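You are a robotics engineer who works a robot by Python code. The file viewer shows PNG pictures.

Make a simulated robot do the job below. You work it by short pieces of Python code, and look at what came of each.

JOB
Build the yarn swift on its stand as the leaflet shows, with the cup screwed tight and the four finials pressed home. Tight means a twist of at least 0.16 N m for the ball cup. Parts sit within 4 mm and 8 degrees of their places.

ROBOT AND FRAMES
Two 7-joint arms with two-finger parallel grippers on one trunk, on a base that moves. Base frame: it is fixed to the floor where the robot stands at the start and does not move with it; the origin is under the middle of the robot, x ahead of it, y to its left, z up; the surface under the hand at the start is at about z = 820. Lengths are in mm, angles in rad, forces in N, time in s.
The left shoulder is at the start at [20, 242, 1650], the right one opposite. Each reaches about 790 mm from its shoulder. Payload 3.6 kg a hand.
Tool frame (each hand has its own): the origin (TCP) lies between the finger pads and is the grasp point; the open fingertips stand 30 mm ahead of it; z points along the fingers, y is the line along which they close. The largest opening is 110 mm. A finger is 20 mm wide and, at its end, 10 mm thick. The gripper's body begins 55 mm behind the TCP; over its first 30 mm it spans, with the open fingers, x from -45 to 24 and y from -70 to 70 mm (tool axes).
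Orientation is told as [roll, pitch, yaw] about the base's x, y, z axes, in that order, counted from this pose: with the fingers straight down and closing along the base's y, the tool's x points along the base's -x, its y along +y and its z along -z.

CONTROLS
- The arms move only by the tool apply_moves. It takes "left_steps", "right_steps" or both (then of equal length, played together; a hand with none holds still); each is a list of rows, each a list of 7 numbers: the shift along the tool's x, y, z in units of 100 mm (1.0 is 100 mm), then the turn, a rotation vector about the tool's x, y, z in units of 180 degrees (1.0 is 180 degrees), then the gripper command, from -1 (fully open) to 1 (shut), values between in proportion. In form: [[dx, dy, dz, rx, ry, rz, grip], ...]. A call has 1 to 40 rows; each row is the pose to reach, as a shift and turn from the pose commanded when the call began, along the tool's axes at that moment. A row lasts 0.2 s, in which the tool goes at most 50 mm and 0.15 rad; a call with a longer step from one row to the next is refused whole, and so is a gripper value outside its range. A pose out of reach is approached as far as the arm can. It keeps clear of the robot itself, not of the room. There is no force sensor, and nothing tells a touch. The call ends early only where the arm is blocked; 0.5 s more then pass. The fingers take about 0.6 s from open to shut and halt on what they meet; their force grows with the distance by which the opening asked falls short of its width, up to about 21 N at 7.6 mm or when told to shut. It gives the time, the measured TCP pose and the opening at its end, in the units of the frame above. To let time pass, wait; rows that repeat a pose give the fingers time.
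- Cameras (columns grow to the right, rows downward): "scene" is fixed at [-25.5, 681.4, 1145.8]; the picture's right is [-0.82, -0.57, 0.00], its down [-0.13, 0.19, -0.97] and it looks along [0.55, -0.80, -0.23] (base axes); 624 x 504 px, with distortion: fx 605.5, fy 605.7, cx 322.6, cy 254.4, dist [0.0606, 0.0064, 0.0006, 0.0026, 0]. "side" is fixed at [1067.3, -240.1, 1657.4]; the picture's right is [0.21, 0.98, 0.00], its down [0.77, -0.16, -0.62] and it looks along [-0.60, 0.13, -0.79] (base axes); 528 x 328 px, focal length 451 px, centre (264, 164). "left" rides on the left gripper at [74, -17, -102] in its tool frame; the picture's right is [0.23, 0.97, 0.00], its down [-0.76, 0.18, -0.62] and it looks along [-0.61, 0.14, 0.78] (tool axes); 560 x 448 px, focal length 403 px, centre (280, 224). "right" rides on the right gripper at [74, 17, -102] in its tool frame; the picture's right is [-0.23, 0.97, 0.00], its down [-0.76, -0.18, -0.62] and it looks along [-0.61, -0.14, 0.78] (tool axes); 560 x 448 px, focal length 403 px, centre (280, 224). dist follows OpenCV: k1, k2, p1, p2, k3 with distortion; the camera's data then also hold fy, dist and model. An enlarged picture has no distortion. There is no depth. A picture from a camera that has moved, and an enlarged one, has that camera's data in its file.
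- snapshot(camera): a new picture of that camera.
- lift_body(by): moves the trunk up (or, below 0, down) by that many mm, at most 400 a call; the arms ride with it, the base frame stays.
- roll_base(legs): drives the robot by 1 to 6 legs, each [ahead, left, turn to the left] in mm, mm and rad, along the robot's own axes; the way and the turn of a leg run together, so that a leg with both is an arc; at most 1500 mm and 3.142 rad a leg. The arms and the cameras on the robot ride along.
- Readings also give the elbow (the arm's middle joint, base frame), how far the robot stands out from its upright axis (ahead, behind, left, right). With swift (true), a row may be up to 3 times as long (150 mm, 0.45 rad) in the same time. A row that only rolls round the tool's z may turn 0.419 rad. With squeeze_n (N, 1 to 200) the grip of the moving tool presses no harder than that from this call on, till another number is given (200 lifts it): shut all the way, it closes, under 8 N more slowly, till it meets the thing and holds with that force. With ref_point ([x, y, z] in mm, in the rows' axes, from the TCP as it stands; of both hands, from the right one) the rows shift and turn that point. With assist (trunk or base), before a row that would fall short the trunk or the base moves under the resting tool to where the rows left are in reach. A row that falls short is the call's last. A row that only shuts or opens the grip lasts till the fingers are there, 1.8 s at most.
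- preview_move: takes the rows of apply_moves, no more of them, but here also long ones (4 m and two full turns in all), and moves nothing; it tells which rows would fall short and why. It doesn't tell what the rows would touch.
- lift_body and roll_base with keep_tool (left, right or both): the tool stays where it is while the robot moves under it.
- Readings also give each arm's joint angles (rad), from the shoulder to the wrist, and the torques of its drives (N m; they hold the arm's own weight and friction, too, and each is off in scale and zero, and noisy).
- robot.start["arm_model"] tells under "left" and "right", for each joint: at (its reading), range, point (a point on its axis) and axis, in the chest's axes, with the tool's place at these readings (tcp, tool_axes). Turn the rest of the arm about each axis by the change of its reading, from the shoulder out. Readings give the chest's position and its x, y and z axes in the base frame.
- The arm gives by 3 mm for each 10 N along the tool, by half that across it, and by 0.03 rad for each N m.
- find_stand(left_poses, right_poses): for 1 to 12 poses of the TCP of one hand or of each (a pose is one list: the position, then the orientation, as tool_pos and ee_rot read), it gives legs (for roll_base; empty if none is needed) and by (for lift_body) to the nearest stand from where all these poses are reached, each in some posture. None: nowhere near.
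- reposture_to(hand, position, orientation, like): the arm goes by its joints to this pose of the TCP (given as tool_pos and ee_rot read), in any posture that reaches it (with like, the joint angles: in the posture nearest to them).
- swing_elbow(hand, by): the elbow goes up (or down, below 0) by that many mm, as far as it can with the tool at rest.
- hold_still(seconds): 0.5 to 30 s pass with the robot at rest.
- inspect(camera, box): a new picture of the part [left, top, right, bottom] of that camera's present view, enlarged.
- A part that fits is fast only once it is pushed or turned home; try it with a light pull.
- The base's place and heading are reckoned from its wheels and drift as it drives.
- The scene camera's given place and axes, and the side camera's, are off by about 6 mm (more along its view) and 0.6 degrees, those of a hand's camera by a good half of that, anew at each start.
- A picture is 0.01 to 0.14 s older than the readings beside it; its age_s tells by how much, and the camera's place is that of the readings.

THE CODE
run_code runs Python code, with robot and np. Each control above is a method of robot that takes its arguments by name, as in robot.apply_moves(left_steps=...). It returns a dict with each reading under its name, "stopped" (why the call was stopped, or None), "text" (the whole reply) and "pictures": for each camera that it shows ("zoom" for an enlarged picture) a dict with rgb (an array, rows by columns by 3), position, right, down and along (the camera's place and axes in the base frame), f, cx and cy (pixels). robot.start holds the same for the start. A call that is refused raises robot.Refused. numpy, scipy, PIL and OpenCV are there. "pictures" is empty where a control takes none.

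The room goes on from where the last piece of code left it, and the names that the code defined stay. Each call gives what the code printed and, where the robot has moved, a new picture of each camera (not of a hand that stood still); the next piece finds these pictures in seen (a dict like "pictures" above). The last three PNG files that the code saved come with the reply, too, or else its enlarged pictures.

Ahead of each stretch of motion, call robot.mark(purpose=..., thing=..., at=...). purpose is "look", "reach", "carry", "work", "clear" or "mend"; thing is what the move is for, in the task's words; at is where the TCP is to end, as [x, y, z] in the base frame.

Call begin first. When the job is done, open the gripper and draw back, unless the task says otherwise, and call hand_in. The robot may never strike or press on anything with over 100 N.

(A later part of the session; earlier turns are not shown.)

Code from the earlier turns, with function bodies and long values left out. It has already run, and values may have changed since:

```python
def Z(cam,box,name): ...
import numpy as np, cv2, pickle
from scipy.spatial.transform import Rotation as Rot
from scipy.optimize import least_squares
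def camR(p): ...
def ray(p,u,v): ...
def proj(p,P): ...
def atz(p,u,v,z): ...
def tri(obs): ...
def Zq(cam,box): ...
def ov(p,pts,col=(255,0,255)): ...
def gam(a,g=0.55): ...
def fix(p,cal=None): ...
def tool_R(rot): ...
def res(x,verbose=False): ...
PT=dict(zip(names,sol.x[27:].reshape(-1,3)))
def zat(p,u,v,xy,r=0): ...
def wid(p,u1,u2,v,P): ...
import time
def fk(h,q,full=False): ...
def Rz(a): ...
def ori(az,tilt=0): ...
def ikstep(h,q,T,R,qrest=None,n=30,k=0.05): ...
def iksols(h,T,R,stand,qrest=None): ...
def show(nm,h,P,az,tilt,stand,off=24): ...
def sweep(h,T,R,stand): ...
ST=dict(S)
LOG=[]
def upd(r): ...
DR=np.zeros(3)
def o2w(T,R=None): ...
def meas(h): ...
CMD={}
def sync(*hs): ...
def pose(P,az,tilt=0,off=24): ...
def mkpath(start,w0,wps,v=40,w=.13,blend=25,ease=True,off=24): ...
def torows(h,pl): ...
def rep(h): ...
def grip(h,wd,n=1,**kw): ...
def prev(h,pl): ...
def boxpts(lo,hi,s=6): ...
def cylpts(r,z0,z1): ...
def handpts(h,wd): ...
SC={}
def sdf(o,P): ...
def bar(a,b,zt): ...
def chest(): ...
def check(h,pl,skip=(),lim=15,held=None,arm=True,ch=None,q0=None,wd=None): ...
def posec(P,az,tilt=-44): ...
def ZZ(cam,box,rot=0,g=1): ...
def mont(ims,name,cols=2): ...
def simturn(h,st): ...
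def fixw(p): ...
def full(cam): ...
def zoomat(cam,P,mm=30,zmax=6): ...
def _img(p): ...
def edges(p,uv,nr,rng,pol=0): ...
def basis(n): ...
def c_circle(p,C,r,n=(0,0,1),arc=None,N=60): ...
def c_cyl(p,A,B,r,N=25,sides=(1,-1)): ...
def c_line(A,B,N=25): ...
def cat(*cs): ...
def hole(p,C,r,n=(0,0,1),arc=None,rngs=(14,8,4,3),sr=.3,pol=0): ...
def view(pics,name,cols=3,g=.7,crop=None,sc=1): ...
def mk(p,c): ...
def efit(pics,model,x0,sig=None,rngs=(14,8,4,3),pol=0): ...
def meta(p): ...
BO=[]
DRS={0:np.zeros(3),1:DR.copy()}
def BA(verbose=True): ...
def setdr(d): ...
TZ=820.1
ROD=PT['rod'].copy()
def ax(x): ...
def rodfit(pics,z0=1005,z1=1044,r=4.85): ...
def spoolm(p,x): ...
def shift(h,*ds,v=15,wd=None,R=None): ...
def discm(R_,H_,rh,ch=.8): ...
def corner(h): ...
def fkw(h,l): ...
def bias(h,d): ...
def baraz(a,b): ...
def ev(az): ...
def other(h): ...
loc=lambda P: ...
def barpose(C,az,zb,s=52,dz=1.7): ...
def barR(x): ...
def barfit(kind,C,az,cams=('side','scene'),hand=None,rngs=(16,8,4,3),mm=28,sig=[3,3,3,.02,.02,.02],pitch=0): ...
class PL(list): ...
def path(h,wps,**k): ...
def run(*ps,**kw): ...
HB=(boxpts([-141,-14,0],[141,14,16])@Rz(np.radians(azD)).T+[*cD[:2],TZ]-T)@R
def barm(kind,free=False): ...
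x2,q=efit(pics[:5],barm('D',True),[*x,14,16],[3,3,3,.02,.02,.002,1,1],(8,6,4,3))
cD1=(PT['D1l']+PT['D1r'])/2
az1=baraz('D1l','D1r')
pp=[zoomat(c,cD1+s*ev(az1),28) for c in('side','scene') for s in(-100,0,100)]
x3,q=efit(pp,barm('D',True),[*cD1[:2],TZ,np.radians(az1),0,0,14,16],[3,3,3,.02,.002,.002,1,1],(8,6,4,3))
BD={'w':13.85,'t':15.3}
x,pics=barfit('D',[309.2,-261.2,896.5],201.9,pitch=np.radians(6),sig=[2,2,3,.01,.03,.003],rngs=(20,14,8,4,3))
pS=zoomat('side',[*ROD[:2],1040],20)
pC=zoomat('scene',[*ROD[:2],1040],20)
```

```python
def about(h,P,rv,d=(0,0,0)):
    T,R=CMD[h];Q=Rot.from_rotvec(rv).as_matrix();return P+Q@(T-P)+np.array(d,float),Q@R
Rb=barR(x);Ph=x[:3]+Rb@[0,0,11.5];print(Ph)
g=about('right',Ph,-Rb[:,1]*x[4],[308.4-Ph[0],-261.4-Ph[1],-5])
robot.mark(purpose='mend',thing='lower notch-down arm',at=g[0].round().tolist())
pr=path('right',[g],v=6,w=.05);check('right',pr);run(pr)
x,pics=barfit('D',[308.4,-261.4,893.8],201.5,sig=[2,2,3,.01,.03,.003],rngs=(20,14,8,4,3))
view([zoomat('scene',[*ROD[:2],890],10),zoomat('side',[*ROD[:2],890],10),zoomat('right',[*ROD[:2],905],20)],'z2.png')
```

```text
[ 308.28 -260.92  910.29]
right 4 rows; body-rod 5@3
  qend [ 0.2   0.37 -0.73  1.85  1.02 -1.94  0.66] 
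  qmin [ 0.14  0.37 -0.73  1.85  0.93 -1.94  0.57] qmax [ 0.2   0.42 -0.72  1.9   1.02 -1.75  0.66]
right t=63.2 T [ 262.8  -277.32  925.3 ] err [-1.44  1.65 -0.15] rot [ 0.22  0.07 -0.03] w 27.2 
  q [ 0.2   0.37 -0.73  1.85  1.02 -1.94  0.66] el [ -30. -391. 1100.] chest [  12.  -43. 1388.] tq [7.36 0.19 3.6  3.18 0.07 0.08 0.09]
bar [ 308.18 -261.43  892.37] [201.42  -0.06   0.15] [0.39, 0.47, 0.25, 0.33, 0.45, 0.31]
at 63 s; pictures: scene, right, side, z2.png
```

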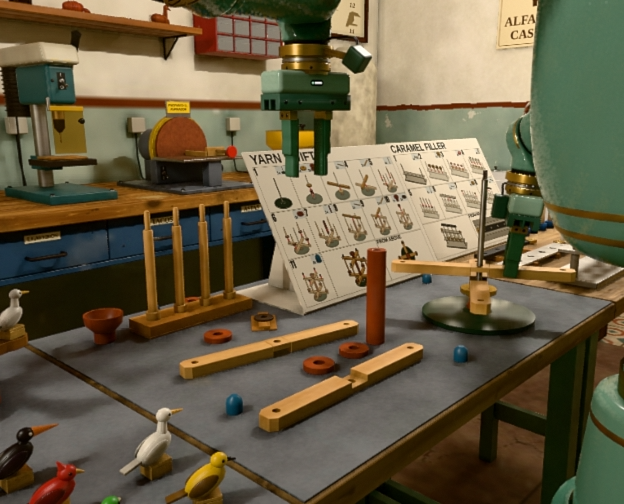

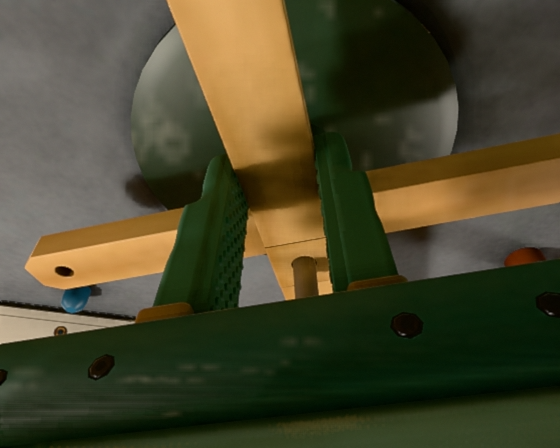

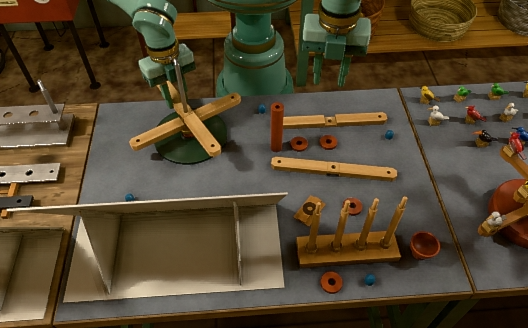

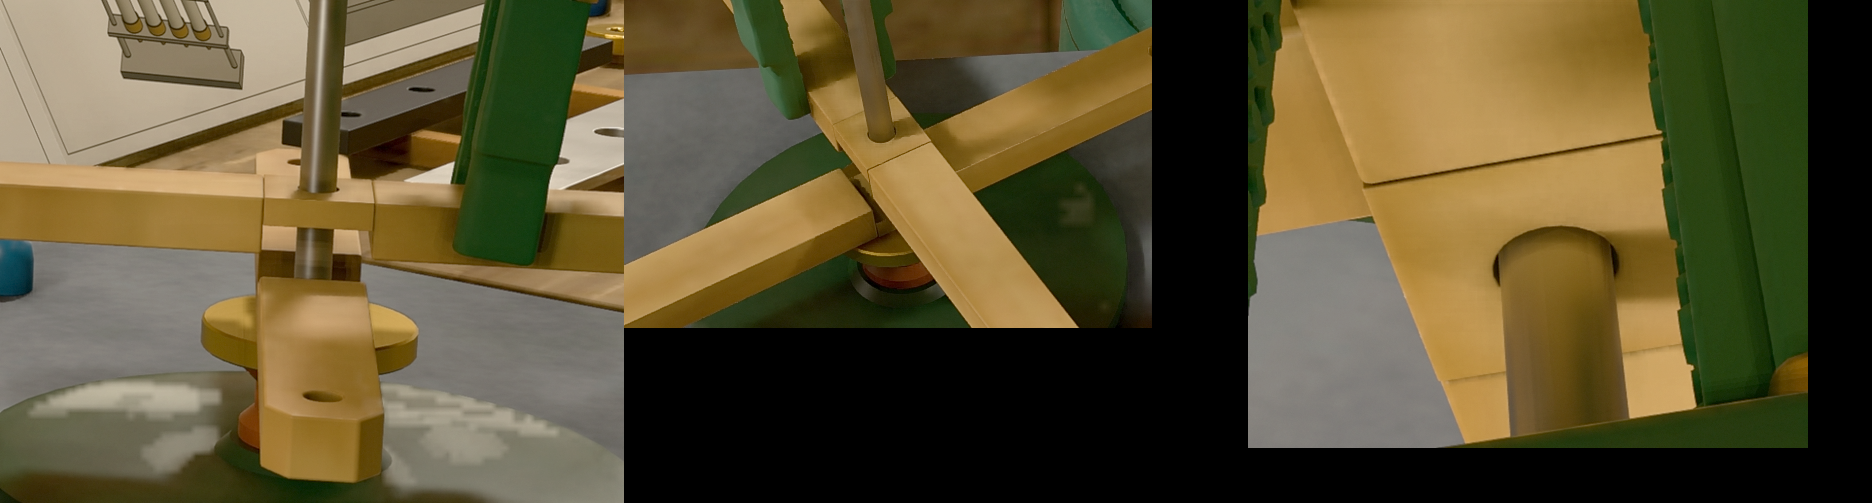

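```python
robot.mark(purpose='carry',thing='lower notch-down arm',at=(CMD['right'][0]+[0.8,0,-22]).round().tolist())
run(shift('right',[.85,-.1,-3],[.85,-.1,-10],v=4))
x,pics=barfit('D',[309,-261.5,882.5],201.5,sig=[2,2,3,.01,.03,.003],rngs=(14,8,4,3))
view([zoomat('scene',[*ROD[:2],890],10),zoomat('side',[*ROD[:2],890],10)],'z2.png')
```

```text
right t=64.1 T [ 263.71 -278.41  915.7 ] err [-1.38  0.66  0.25] rot [ 0.22  0.07 -0.03] w 27.2 
  q [ 0.2   0.37 -0.74  1.82  0.99 -1.89  0.63] el [ -31. -389. 1096.] chest [  12.  -43. 1388.] tq [ 6.85  0.15  3.41  3.54 -0.08  0.15  0.07]
bar [ 309.06 -261.84  882.72] [201.44  -0.07   0.13] [0.39, 0.47, 0.26, 0.33, 0.45, 0.29]
at 64 s; pictures: scene, right, side, z2.png
```

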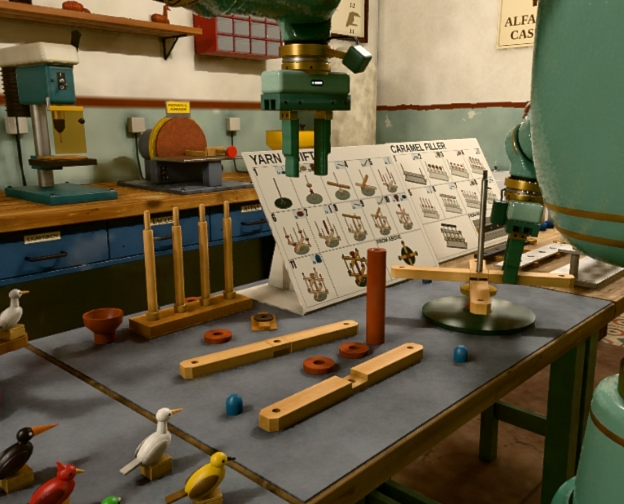

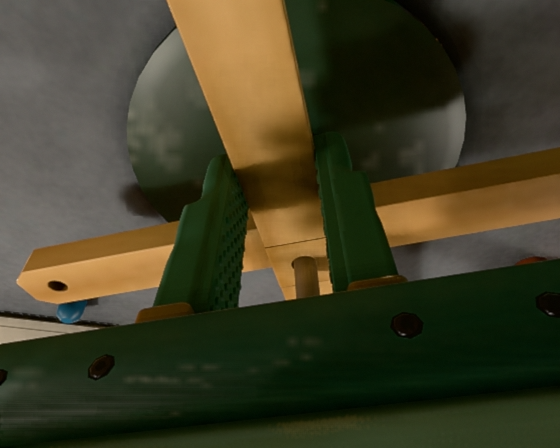

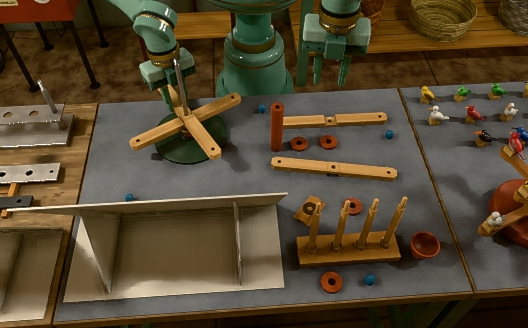

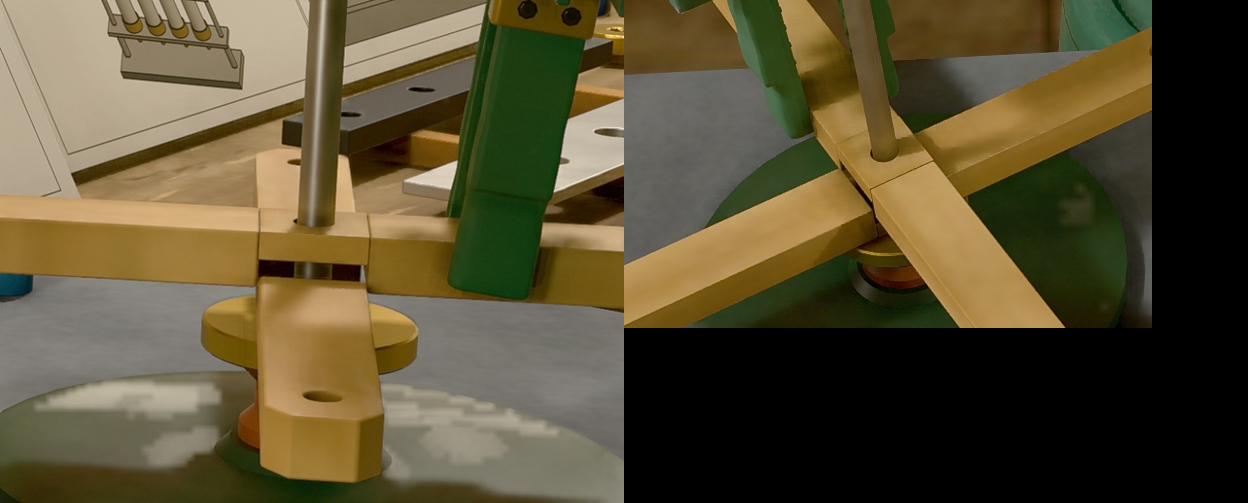

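```python
run(shift('right',[0,.1,-12.2],v=5))
x,pics=barfit('D',[309,-261.6,870.5],201.5,sig=[2,2,3,.01,.03,.003],rngs=(14,8,4,3))
view([zoomat('scene',[*ROD[:2],880],10),zoomat('side',[*ROD[:2],880],10)],'z2.png')
```

```text
right t=65.2 T [ 263.42 -279.02  903.  ] err [-1.67 -0.04 -0.25] rot [ 0.26 -0.03 -0.03] w 27.2 
  q [ 0.19  0.37 -0.75  1.78  0.96 -1.84  0.59] el [ -29. -388. 1097.] chest [  12.  -43. 1388.] tq [ 7.14  0.45  3.41  3.63 -0.03  0.16  0.12]
bar [ 308.94 -261.86  870.71] [201.45   0.11   0.14] [0.39, 0.45, 0.27, 0.34, 0.4, 0.31]
at 65 s; pictures: scene, right, side, z2.png
```

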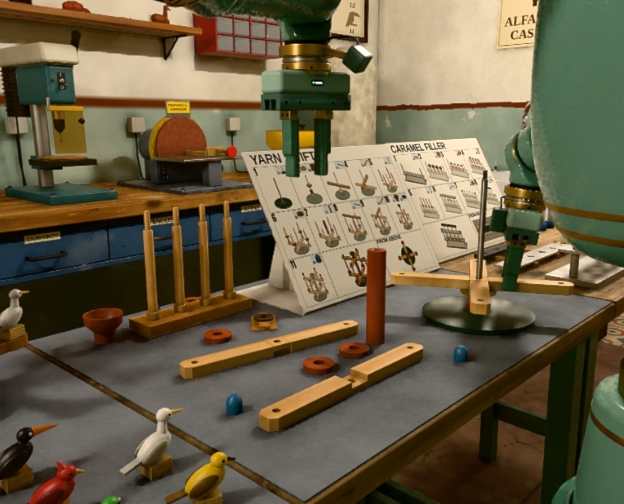

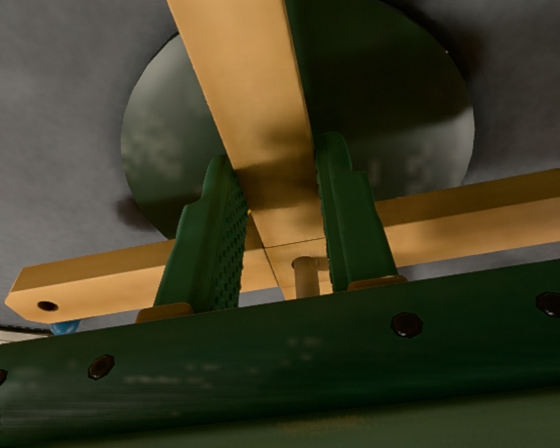

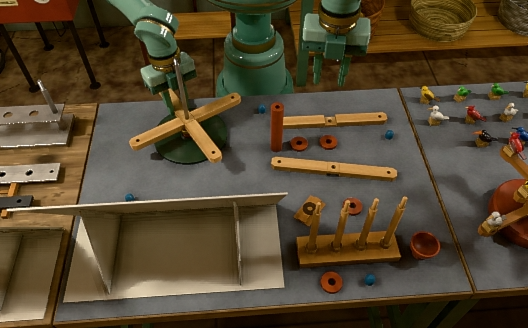

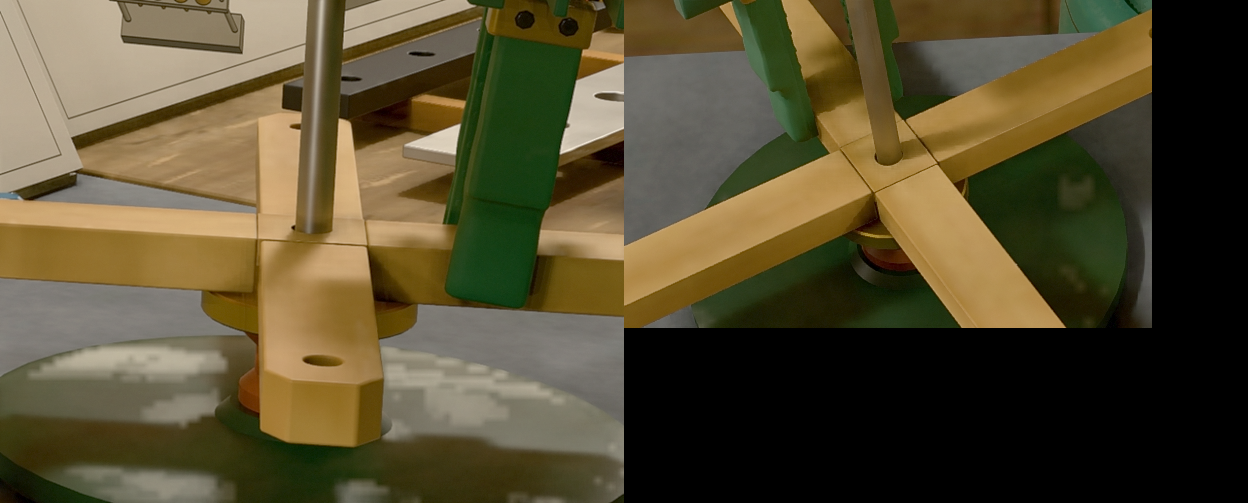

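```python
sd=fixw(full('side'))
print('cart feet',[atz(sd,u,v,0).round() for u,v in[(93,85),(48,47),(8,85)]],'shelf foot',atz(sd,152,80,0).round(),atz(sd,303,95,0).round())
print('cart corner',[atz(sd,72,30,z).round() for z in(500,700,900)])
print('caramel rod top',[atz(sd,41,81,z).round() for z in(900,950,1000)], tri([(sd,41,81),(fixw(full('scene')),582,201)]))
SC['X2']=bar(ROD+125*ev(201.5),ROD-125*ev(201.5),886.2)
HOLE={'A':ROD+125*ev(111.5),'B':ROD+125*ev(201.5),'C':ROD-125*ev(111.5),'D':ROD-125*ev(201.5)}
chB=(np.array([9,-50,1388.]),Rz(np.radians(-48)))
q=np.array(ST['left_joint angles']);T,R=CMD['left']
for s in np.linspace(0,1,15):
    H=Rz(np.radians(-22-26*s));q,e,er=ikstep('left',q,H.T@(T-chB[0]),H.T@R,n=6)
print(q,e)
cur=CMD['left']
for k,hn in[('peg1','C'),('peg2','A'),('peg3','D'),('peg4','B')]:
    P=PT[k];Hh=HOLE[hn]
    for w in[[pose([P[0]-60,P[1],1060],172),pose([*P[:2],1030],172),pose([*P[:2],960],172)],[pose([*P[:2],1010],172),pose([520,-80,1120],155),pose([*Hh[:2],1120],135),pose([*Hh[:2],1006],135)],[pose([*Hh[:2],1090],135),pose([480,-80,1090],155)]]:
        pl=mkpath(cur,30,w);q=check('left',pl,ch=chB,q0=q,skip=(k,),lim=12);cur=w[-1]
```

```text
cart feet [array([-917., -757.,    0.]), array([-1307., -1019.,     0.]), array([-1015., -1205.,     0.])] shelf foot [-889. -443.    0.] [-601.  329.    0.]
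cart corner [array([-687., -693.,  500.]), array([-384., -614.,  700.]), array([ -80., -536.,  900.])]
caramel rod top [array([ 119., -602.,  900.]), array([ 182., -578.,  950.]), array([ 244., -554., 1000.])] (array([ 224.99, -561.29,  984.97]), array([0.38, 0.38]))
[ 0.79  1.61 -1.22  2.38  1.71 -1.5   1.75] 1.9895196601282805e-13
left 9 rows; body-leaf -3@7
  qend [ 0.86  0.95 -1.1   1.08  1.72 -1.51  1.21] 
  qmin [ 0.81  0.95 -1.2   1.08  1.72 -1.72  1.21] qmax [ 0.95  1.57 -1.1   2.3   1.88 -1.51  1.73]
left 19 rows; body-leaf -2@0
  qend [ 1.04  0.15 -1.27  1.21  1.62 -1.9   1.64] 
  qmin [ 0.88  0.15 -1.29  1.14  1.62 -2.13  1.26] qmax [ 1.25  1.25 -1.1   2.02  2.04 -1.56  2.  ]
left 11 rows; 
  qend [ 0.9   1.24 -1.1   2.14  1.9  -1.87  1.85] 
  qmin [ 0.9   0.17 -1.27  1.26  1.68 -2.11  1.7 ] qmax [ 1.17  1.24 -1.1   2.14  1.94 -1.87  2.02]
left 9 rows; 
  qend [ 0.76  1.06 -1.03  1.13  1.74 -1.48  1.14] 
  qmin [ 0.76  1.06 -1.08  1.13  1.74 -1.83  1.14] qmax [ 0.88  1.33 -1.02  2.09  1.89 -1.48  1.8 ]
left 17 rows; fing-peg1 11@1
  qend [ 0.77  0.66 -1.41  2.29  1.58 -2.1   2.3 ] 
  qmin [ 0.77  0.66 -1.42  1.19  1.58 -2.19  1.18] qmax [ 1.14  1.26 -1.02  2.46  2.06 -1.54  2.55]
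left 9 rows; 
  qend [ 0.84  1.23 -1.02  2.14  1.91 -1.9   1.86] 
  qmin [ 0.83  0.66 -1.41  2.14  1.67 -2.2   1.86] qmax [ 1.02  1.23 -1.02  2.43  1.94 -1.9   2.48]
left 10 rows; 
  qend [ 0.66  1.14 -0.96  1.14  1.77 -1.44  1.03] 
  qmin [ 0.66  1.14 -1.01  1.14  1.77 -1.86  1.03] qmax [ 0.81  1.44 -0.94  2.11  1.9  -1.44  1.8 ]
left 15 rows; fing-peg2 9@1
  qend [ 0.8   0.68 -1.09  1.8   1.66 -2.    1.67] 
  qmin [ 0.68  0.68 -1.14  1.2   1.66 -2.18  1.07] qmax [ 1.07  1.32 -0.95  2.03  2.06 -1.49  1.91]
left 7 rows; 
  qend [ 0.79  1.21 -0.96  2.14  1.91 -1.93  1.87] 
  qmin [ 0.79  0.7  -1.1   1.83  1.73 -2.16  1.72] qmax [ 0.97  1.21 -0.96  2.14  1.95 -1.93  1.91]
left 11 rows; 
  qend [ 0.57  1.22 -0.9   1.12  1.82 -1.39  0.91] 
  qmin [ 0.56  1.22 -0.94  1.12  1.82 -1.88  0.91] qmax [ 0.75  1.56 -0.89  2.12  1.94 -1.39  1.81]
left 22 rows; fing-peg3 7@1
  qend [ 0.87  0.11 -1.37  1.71  1.64 -2.16  2.27] 
  qmin [ 0.58  0.11 -1.39  1.18  1.64 -2.26  0.95] qmax [ 1.19  1.39 -0.89  2.17  2.09 -1.43  2.54]
left 13 rows; 
  qend [ 0.73  1.2  -0.89  2.14  1.92 -1.97  1.88] 
  qmin [ 0.73  0.11 -1.37  1.74  1.71 -2.28  1.88] qmax [ 1.08  1.2  -0.89  2.21  1.98 -1.97  2.51]
at 65 s; pictures: none, as the robot has not moved
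```

```python
sc=fixw(full('scene'));C0=chest()[0]
for u,v in[(531,20),(531,100),(535,170),(548,225),(575,255),(615,268)]:
    o,d=ray(sc,u,v);t=-((o[:2]-C0[:2])@d[:2])/(d[:2]@d[:2]);p=o+t*d;print((p-C0).round(),np.linalg.norm(p[:2]-C0[:2]).round())
def chestobs(C): return {'chest':('cyl',C,140,C[2]-300,C[2]+100),'chest2':('cyl',C,110,C[2]-345,C[2]-300),'col':('cyl',C,100,500,C[2]-345)}
def feas(h,T,R,ch,obs,wd=60):
    C,H=ch;G=handpts(h,wd);P=np.vstack([G['body'],G['cam']])[::3]@R.T+T
    d=min((sdf(o,P).min(),n) for n,o in obs.items())
    if d[0]<8: return d[0],d[1]
    best=(-99,'ik')
    for qr in([.3,.5,-.6,1.3],[.6,1.0,-1.2,1.3],[.9,1.3,-1.6,1.3]):
        q0=np.r_[qr,.8,-1.4,.8];q,e,er=ikstep(h,q0,H.T@(T-C),H.T@R,q0,n=22,k=.3)
        if e>1 or er>.01 or q[3]<.45: continue
        pts=fk(h,q,True)[2]@H.T+C;F_=pts[3]+(pts[5]-pts[3])*np.linspace(0,1,12)[:,None]
        best=max(best,min(d,min((sdf(o,F_).min()-50,'fore-'+n) for n,o in obs.items())))
    return best
t0=time.time()
for st in[(9,-50,-48,1388),(-30,-90,-48,1340)]:
  ch=(np.array([st[0],st[1],st[3]],float),Rz(np.radians(st[2])))
  for th in(0,21.5,45,67):
    hs=[ROD+125*ev(th+90*i) for i in range(4)];out=[]
    for i,Hh in enumerate(hs):
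        obs={'rod':SC['rod'],'tube':SC['tube'],'leaf':SC['leaf'],**chestobs(ch[0]),**{'p%d'%j:('cyl',hs[j],7,886,1054) for j in range(4) if j!=i}}
        ok=[az for az in range(-15,200,15) if feas('left',*posec([*Hh[:2],898],az),ch,obs)[0]>=8]
        out.append('%d:%s'%(th+90*i,ok))
    print(st,*out)
print(time.time()-t0)
```

```text
[ 165.   50. -148.] 173.0
[ 159.   46. -227.] 166.0
[ 150.   41. -300.] 156.0
[ 134.   33. -361.] 138.0
[ 106.   22. -393.] 108.0
[  68.   10. -405.] 68.0
(9, -50, -48, 1388) 0:[30, 45, 60, 75, 90, 105] 90:[-15, 30, 45, 60, 105, 120] 180:[75] 270:[180]
(9, -50, -48, 1388) 21:[15, 30, 45, 60, 75, 120, 135] 111:[0, 45, 60, 75, 90, 105] 201:[90] 291:[]
(9, -50, -48, 1388) 45:[-15, 0, 15, 30, 75, 90, 105, 150] 135:[30, 45, 60, 75, 90] 225:[165] 315:[30, 45, 60]
(9, -50, -48, 1388) 67:[-15, 0, 135, 150, 165, 180] 157:[45, 60, 75] 247:[180] 337:[30, 45, 60, 75, 90]
(-30, -90, -48, 1340) 0:[30, 45, 60, 75, 90, 105] 90:[-15, 30, 45, 60, 105, 120, 135, 150, 195] 180:[75, 90] 270:[]
(-30, -90, -48, 1340) 21:[15, 30, 45, 60, 75, 120, 135] 111:[0, 45, 60, 75, 90, 105, 120] 201:[90] 291:[15]
(-30, -90, -48, 1340) 45:[-15, 0, 15, 30, 75, 90, 105, 150] 135:[30, 45, 60, 75, 90, 105] 225:[] 315:[15, 30, 45, 60]
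(-30, -90, -48, 1340) 67:[-15, 0, 135, 150, 165, 180] 157:[45, 60, 75, 90] 247:[-15] 337:[15, 30, 45, 60, 75, 90]
15.518116474151611
at 65 s; pictures: none, as the robot has not moved
```

```python
SC['carrod']=('cyl',np.array([225,-561]),8,TZ,987)
robot.mark(purpose='clear',thing='lower notch-down arm',at=[215,-420,1075])
grip('right',46,quiet=True)
T,R=CMD['right']
pr=path('right',[(T+8*ev(201.5)+[0,0,50],R,46),(*pose([225,-410,1060],190,-10),34)]);check('right',pr,lim=10);run(pr)
robot.mark(purpose='reach',thing='peg',at=[697,88,984])
r=upd(robot.roll_base(legs=[[0,0,-0.44]],keep_tool='left'));print(r['text'])
```

```text
right 7 rows; body-rod 5@0; fing-X2 9@0
  qend [ 0.23  0.77 -0.35  2.26  1.71 -2.31  1.05] 
  qmin [ 0.19  0.38 -0.73  1.86  1.02 -2.31  0.66] qmax [ 0.23  0.77 -0.35  2.26  1.71 -1.94  1.05]
right t=67.7 T [ 220.79 -413.52 1083.5 ] err [-0.1  -2.8  -0.14] rot [0.13 0.23 0.1 ] w 34.3 
  q [ 0.24  0.79 -0.36  2.25  1.7  -2.28  1.03] el [ -71. -502. 1169.] chest [  12.  -44. 1389.] tq [7.48 6.24 5.05 1.51 0.06 0.02 0.08]
clock: 71.8
left_tool_pos: [452.3, 8.8, 1097.8]
left_ee_rot: [0.001, 0.0, -0.376]
left_grip_width: 34.4
left_joint angles: [0.82, 1.569, -1.204, 2.36, 1.719, -1.532, 1.751]
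left_joint torques: [4.46, 6.76, 6.37, 1.47, 0.08, -0.11, -0.15]
left_elbow: [451.5, 284.0, 1376.4]
right_tool_pos: [30.1, -472.0, 1082.8]
right_ee_rot: [0.005, -0.169, -0.291]
right_grip_width: 34.3
right_joint angles: [0.241, 0.791, -0.365, 2.253, 1.7, -2.278, 1.033]
right_joint torques: [7.54, 6.16, 5.01, 1.76, 0.0, 0.08, 0.08]
right_elbow: [-271.0, -420.7, 1174.2]
trunk travel left (down, up): [-503.0, 260.0]
robot x, y, heading: [-1.1, -37.5, -0.846]
stands out: [384.0, 321.0, 620.0, 533.0]
chest position: [9.5, -47.3, 1389.5]
chest axes: [[0.662, -0.749, -0.027], [0.7493, 0.6623, -0.0001], [0.0179, -0.0202, 0.9996]]
at 72 s; pictures: scene, right, left, side
```

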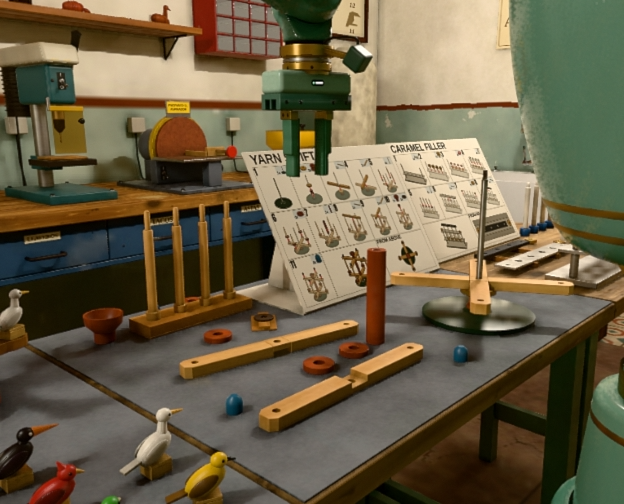

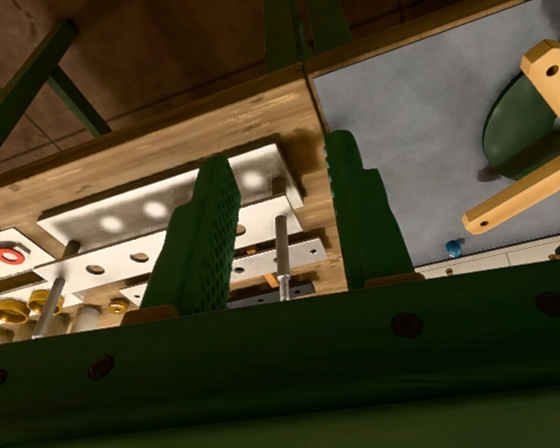

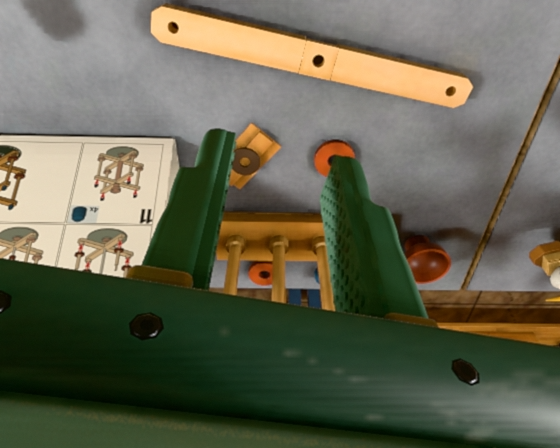

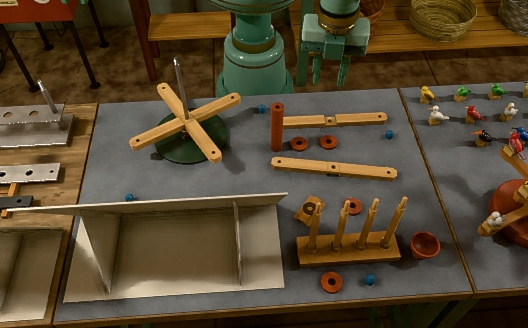

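```python
def trihole(P,r,cams=('side','scene'),rngs=(10,6,4,3),keep=None):
    pp=[p for p in(zoomat(c,P,10) for c in cams) if p is not None]
    x,q=efit(pp,lambda p,x:c_circle(p,x,r),P,[3,3,1.5],rngs)
    if keep is not None: keep+=pp
    return x,q
pp=[]
for k in 'ABCD':
    x,q=trihole(np.r_[HOLE[k][:2]+[.6,-.3],886],4.58,keep=pp);HOLE[k]=x;PT['h'+k]=x.copy();print(k,x,q)
    for p in pp[-2:]: BO.append(('h'+k,meta(p['raw']),proj(p,hole(p,x,4.58,rngs=(3,3))[0]),0,0,1.))
print(np.linalg.norm(HOLE['A']-HOLE['C']),np.linalg.norm(HOLE['B']-HOLE['D']),(HOLE['A']+HOLE['C'])/2,(HOLE['B']+HOLE['D'])/2)
# first guess: the left hand stayed where it was
th=np.radians(160-180)+0.002+0.376-0.0;DR[2]=th;DR[:2]=0;DR[:2]=np.array([451,20])-o2w(ST['left_tool_pos'])[:2];print(DR)
ps=[];STAND=2
for cam,k,r in[('left','D1r',4.58),('left','D1c',5.5),('left','D1l',4.58),('left','ring4',8.3),('right','hB',4.58),('right','hC',4.58)]:
    p=zoomat(cam,PT[k],15);c,rr,q=hole(p,PT[k],r,rngs=(30,18,8,4,3));print(cam,k,c-PT[k],rr,q);ps.append(p)
    if q>.8: BO.append((k,meta(p['raw']),proj(p,c),2,len(LOG),1.))
view(ps,'z1.png',sc=.6);view(pp,'z2.png',cols=4,sc=.6)
```

```text
A [ 263.17 -145.61  886.02] [1.0, 1.0]
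B [ 192.86 -307.5   885.91] [1.0, 1.0]
C [ 354.49 -378.04  885.7 ] [1.0, 0.72]
D [ 425.43 -216.14  885.84] [1.0, 0.97]
249.72789584853172 249.87140630106117 [ 308.83 -261.82  885.86] [ 309.15 -261.82  885.88]
[-0.86 -1.88  0.03]
left D1r [0.86 1.96 0.  ] 4.587824137939195 1.0
left D1c [0.42 2.78 0.  ] 5.4892272749643976 0.98
left D1l [-0.46  3.35  0.  ] 4.611751932545902 1.0
left ring4 [2.02 3.97 0.  ] 8.273715718096332 0.8
right hB [ 2.66 -0.6   0.  ] 4.564532536476781 0.93
right hC [3.22 0.55 0.  ] 4.569369536338932 1.0
at 72 s; pictures: z1.png, z2.png
```

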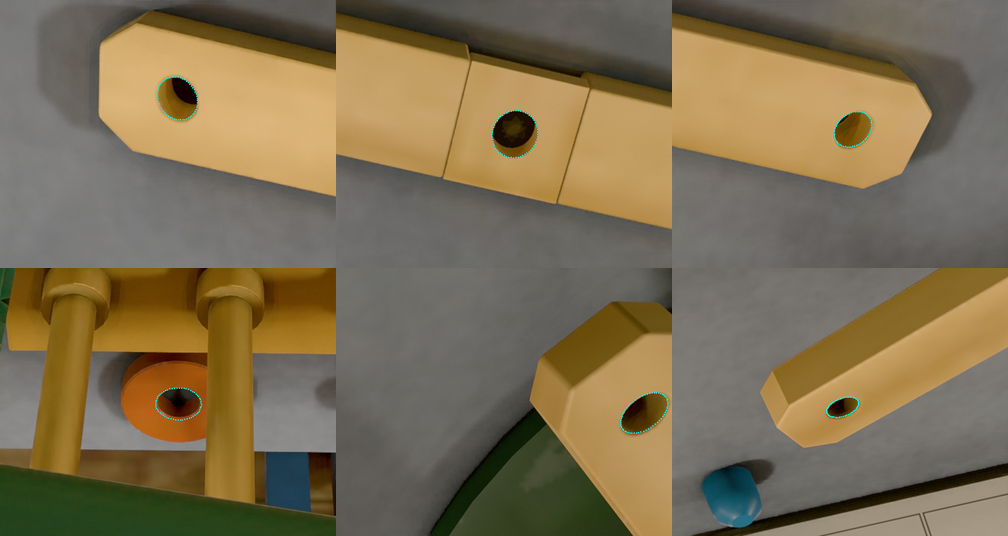

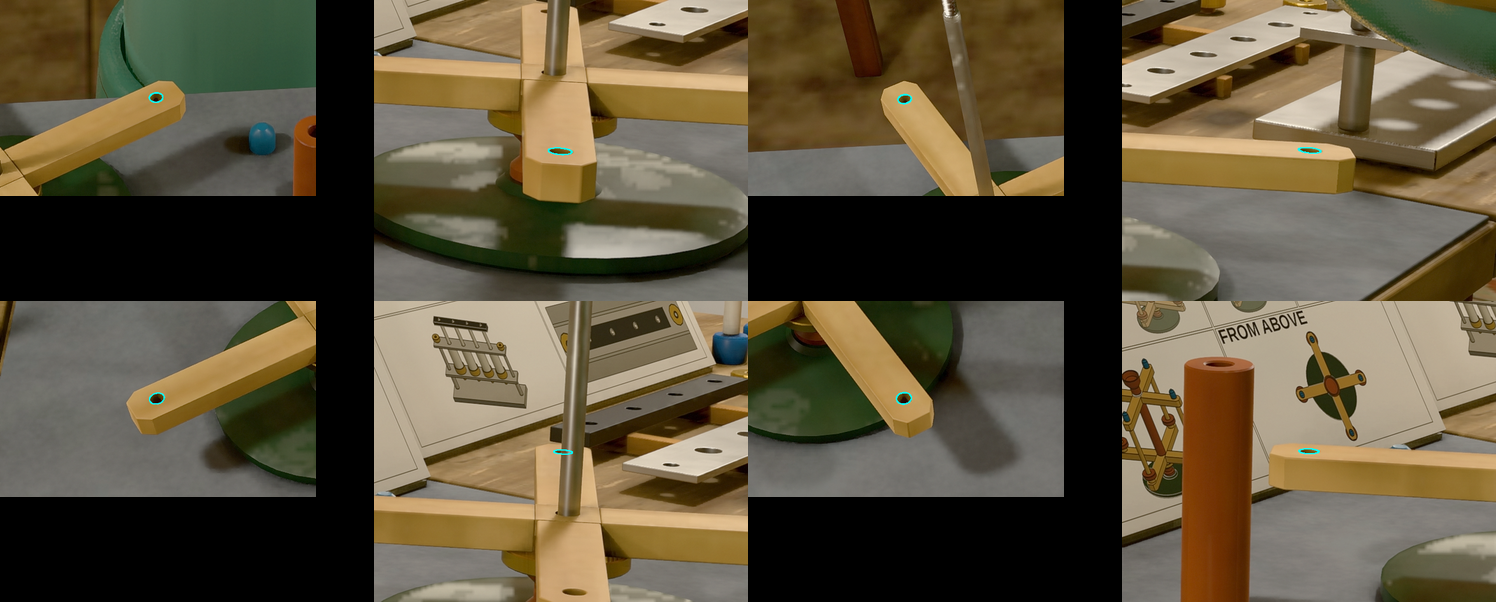

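```python
def fitdrift(st):
    ob=[o for o in BO if o[3]==st]
    def f(d):
        DR[:]=d;r=[]
        for k,p,uv,s,pid,sg in ob:
            q=fixw(p);o,dv=ray(q,*uv);e=PT[k]-o;r+=list(e-dv*(e@dv))
        return np.array(r)
    s=least_squares(f,DR.copy(),x_scale=[1,1,.002]);print('drift',s.x*[1,1,57.3],'res',f(s.x).reshape(-1,3).round(1).tolist());DRS[st]=s.x.copy();sync()
fitdrift(2)
def pegm(p,x,parts=('body','tip','collar')):
    "x: centre of the collar's underside, lean"
    n=ax(x);C=x[:3];cs=[]
    if 'body' in parts: cs.append(c_cyl(p,C+n*16,C+n*100,7.05,n_pts))
    if 'tip' in parts: cs.append(c_cyl(p,C+n*143,C+n*162,4.1,8))
    if 'collar' in parts: cs.append(c_circle(p,C+n*.4,11,n,(-70,70),20))
    if 'pin' in parts: cs.append(c_cyl(p,C-n*5,C-n*10,4.1,6))
    return cat(*cs)
n_pts=20
for k in['peg1','peg2','peg3','peg4']:
    P=PT[k];pp=[zoomat(c,[*P[:2],z],40) for c in('scene','side') for z in(870,970)]
    x,q=efit(pp,pegm,[*P[:2],840.7,0,0],[2,2,2,.02,.02],(8,5,3));print(k,x[:3],np.degrees(x[3:]),q,P)
    PT[k+'b']=x[:3]
view(pp,'z1.png',cols=4,sc=.7)
```

```text
drift [-1.39 -0.07  1.17] res [[0.2, 0.0, 0.0], [-0.3, -0.4, -0.1], [-0.3, -0.5, -0.3], [0.2, 0.3, 0.3], [0.1, 0.6, 0.3]]
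peg1 [676.75 -60.8  839.57] [-0.34  0.29] [0.78, 0.47, 0.7, 0.59] [ 677.    -60.72 1007.99]
peg2 [683.82 -11.38 839.62] [-0.7   0.57] [0.76, 0.46, 0.74, 0.63] [ 683.61  -11.64 1007.97]
peg3 [690.98  37.88 839.86] [-1.24  1.03] [0.75, 0.43, 0.61, 0.49] [ 690.91   38.11 1008.  ]
peg4 [697.73  87.67 839.64] [ 0.78 -0.7 ] [0.64, 0.42, 0.61, 0.37] [ 697.05   87.81 1007.96]
at 72 s; pictures: z1.png
```

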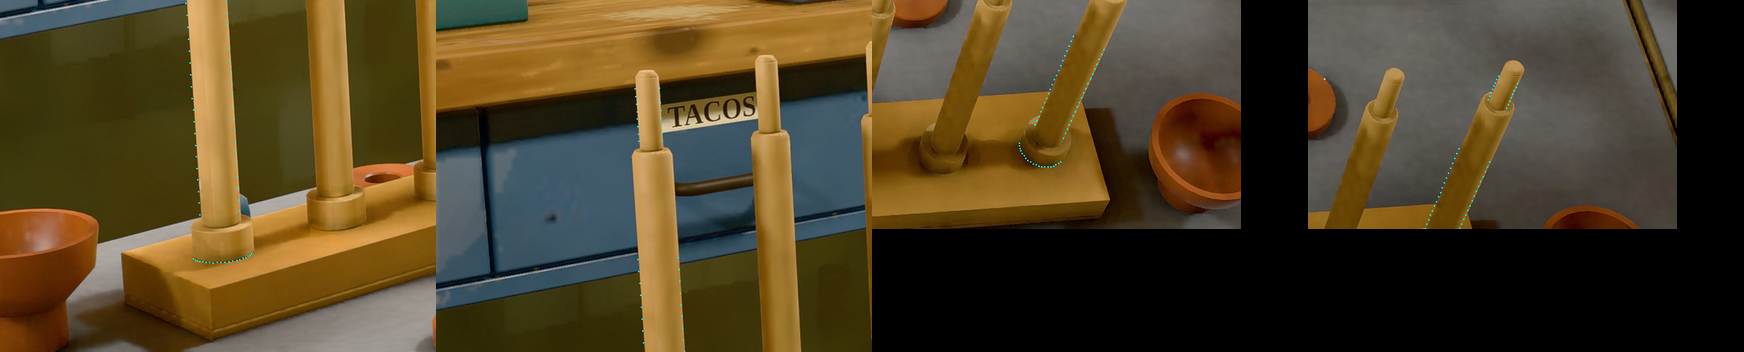

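```python
for k in['peg2','peg4']:
    P=PT[k];pp=[zoomat(c,[*P[:2],z],40) for c in('scene','side') for z in(870,970)]
    for nm,z0,z1,r in[('body',860,900,7),('body',930,972,7),('tip',984,1003,4),('collar',842,848,11)]:
        x,q=efit(pp,lambda p,x:c_cyl(p,[*x[:2],z0],[*x[:2],z1],x[2]),[*P[:2],r],[2,2,1],(6,4,3));print(k,nm,x,q)
view(pp,'z1.png',cols=4,sc=.7)
```

```text
peg2 body [682.52 -10.33   6.99] [1.0, 0.02, 1.0, 0.82]
peg2 body [682.    -9.98   6.92] [0.28, 1.0, 0.86, 1.0]
peg2 tip [682.29 -10.07   4.11] [0.0, 1.0, 0.0, 0.98]
peg2 collar [682.4  -10.39  11.03] [0.92, 0.0, 0.94, 0.0]
peg4 body [699.42  86.4    6.91] [0.5, 0.0, 0.94, 0.6]
peg4 body [699.75  86.17   6.9 ] [0.08, 0.5, 0.96, 1.0]
peg4 tip [697.77  87.57   3.98] [0.0, 0.98, 0.0, 0.84]
peg4 collar [698.55  86.7   11.01] [1.0, 0.0, 0.62, 0.0]
at 72 s; pictures: z1.png
```

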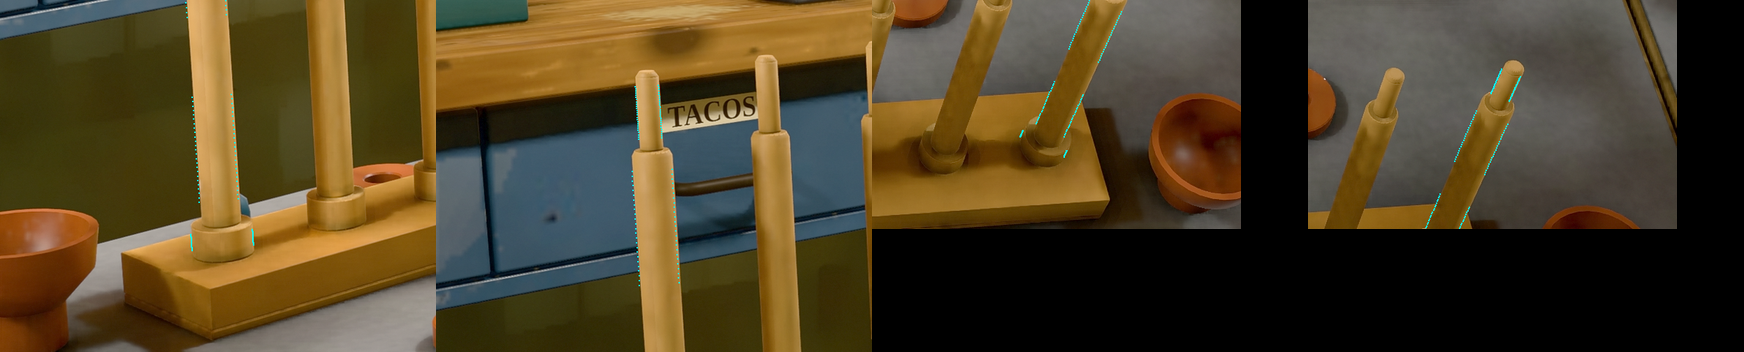

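```python
def tipz(P,az,z): return pose([P[0],P[1],z],az,0,off=30)
for k,o in chestobs(chest()[0]).items(): pass
def setchest():
    C=chest()[0];SC['chest']=('cyl',C,170,C[2]-340,C[2]-60);SC['chest2']=('cyl',C,135,C[2]-400,C[2]-340);SC['col']=('cyl',C,100,500,C[2]-400)
setchest()
P=PT['peg4'];robot.mark(purpose='reach',thing='peg',at=tipz(P,90,940)[0].round().tolist())
pl=path('left',[(*tipz([670,85],95,1062),36),(*tipz(P,90,1025),36)]);check('left',pl);run(pl)
def tipfit(h,P,r=3.2,mm=12):
    p=zoomat(h,P,mm);x,q=efit([p],lambda p,x:cat(c_cyl(p,[*x[:2],x[2]-24],[*x[:2],x[2]-3],4.05,12),c_circle(p,x[:3]-[0,0,.3],r,arc=(110,250),N=20),c_circle(p,x[:3]-[0,0,29.6],7,arc=(-70,70),N=20)),P,[3,3,.5],(24,12,6,3));return x,q,p
x,q,p=tipfit('left',P);print(x-P,q);view([p],'z1.png')
```

```text
left 11 rows; 
  qend [ 0.87  1.35 -1.14  1.27  1.94 -1.49 -0.41] 
  qmin [ 0.82  1.35 -1.2   1.27  1.73 -1.53 -0.41] qmax [ 0.89  1.6  -1.14  2.32  1.97 -1.46  1.63]
left t=74.5 T [ 695.45   88.37 1055.9 ] err [-1.6   0.56  0.9 ] rot [-0.11  0.06 -0.16] w 35.4 
  q [ 0.83  1.35 -1.09  1.27  1.94 -1.51 -0.42] el [ 469.  248. 1331.] chest [  10.  -48. 1390.] tq [ 7.29  9.69  7.53  0.5  -0.05 -0.01 -0.14]
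[-0.56 -1.06 -0.  ] [0.5]
at 74 s; pictures: scene, left, side, z1.png
```

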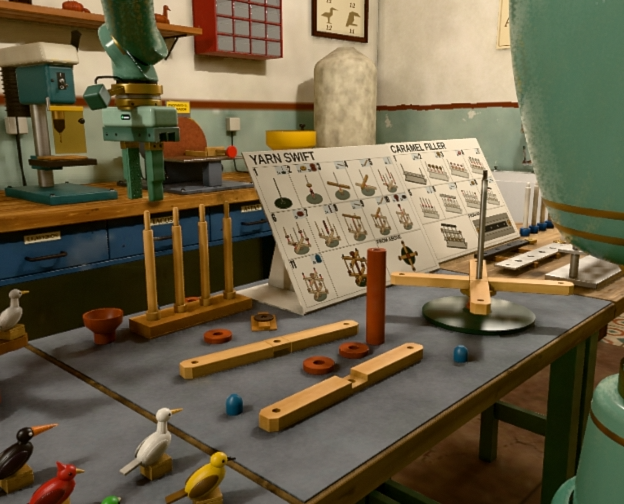

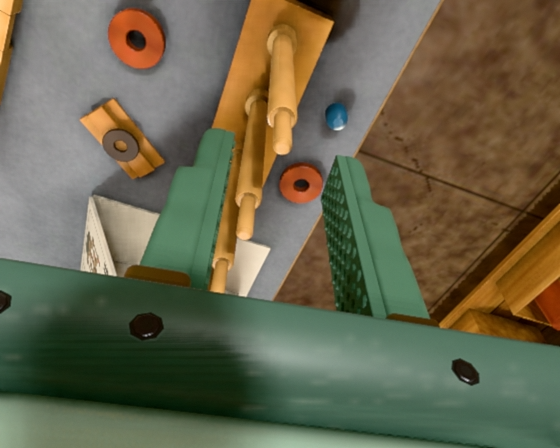

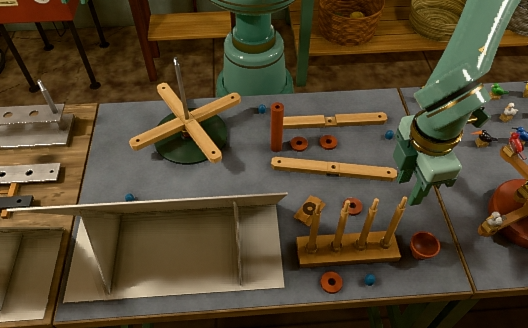

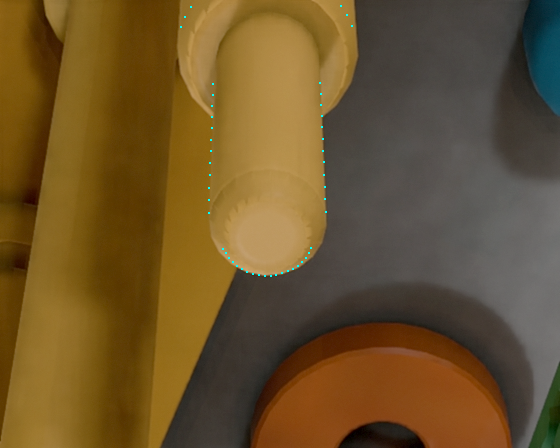

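```python
for k,r in[('ring3',8.3),('ring4',8.3),('wash',5.8)]:
    p=zoomat('left',PT[k],25);c,rr,q=hole(p,PT[k],r,rngs=(14,8,4,3));print(k,c,c-PT[k],rr,q)
pw=zoomat('left',PT['wash'],38);pf=zoomat('left',PT['fin4'],15);view([pw,pf],'z2.png')
print('fin4',atz(pf,280,224,PT['fin4'][2]))
d=x[:2]-meas('left')[0][:2];d*=.8
run(shift('left',[*d,-12],[*d,-85],v=24,wd=30),quiet=True);grip('left',0)
robot.mark(purpose='carry',thing='peg',at=tipz(HOLE['B'],100,986)[0].round().tolist())
del SC['peg4']
run(shift('left',[0,0,30],v=12))
pp=[zoomat('scene',[*P[:2],868],10),zoomat('side',[*P[:2],868],10),zoomat('left',[*P[:2],872],16)];view(pp,'z1.png')
```

```text
ring3 [589.38  58.17 829.39] [-0.2  -0.77  0.  ] 8.281494922972668 0.38
ring4 [745.43 -39.35 829.4 ] [-1.63 -1.23  0.  ] 8.238076452924496 0.82
wash [576.96 -34.69 831.76] [-1.17 -0.97  0.  ] 5.854772996646105 0.65
fin4 [759.04  35.12 839.3 ]
left t=76.4 T [695.25  88.37 970.3 ] err [-2.63  1.86  0.3 ] rot [-0.06  0.11 -0.22] w 13.3 
  q [ 0.78  1.2  -1.19  1.06  1.88 -1.29 -0.57] el [ 479.  219. 1298.] chest [   9.  -47. 1388.] tq [ 8.19 10.31  6.52  0.21  0.   -0.03 -0.16]
left t=77.7 T [ 698.35   88.33 1000.4 ] err [0.48 1.82 0.4 ] rot [ 0.06  0.06 -0.1 ] w 13.3 
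  q [ 0.81  1.26 -1.17  1.15  1.9  -1.36 -0.52] el [ 476.  231. 1309.] chest [   9.  -47. 1388.] tq [ 8.72 10.36  6.89  0.28  0.09 -0.1  -0.12]
at 78 s; pictures: scene, left, side, z2.png, z1.png
```

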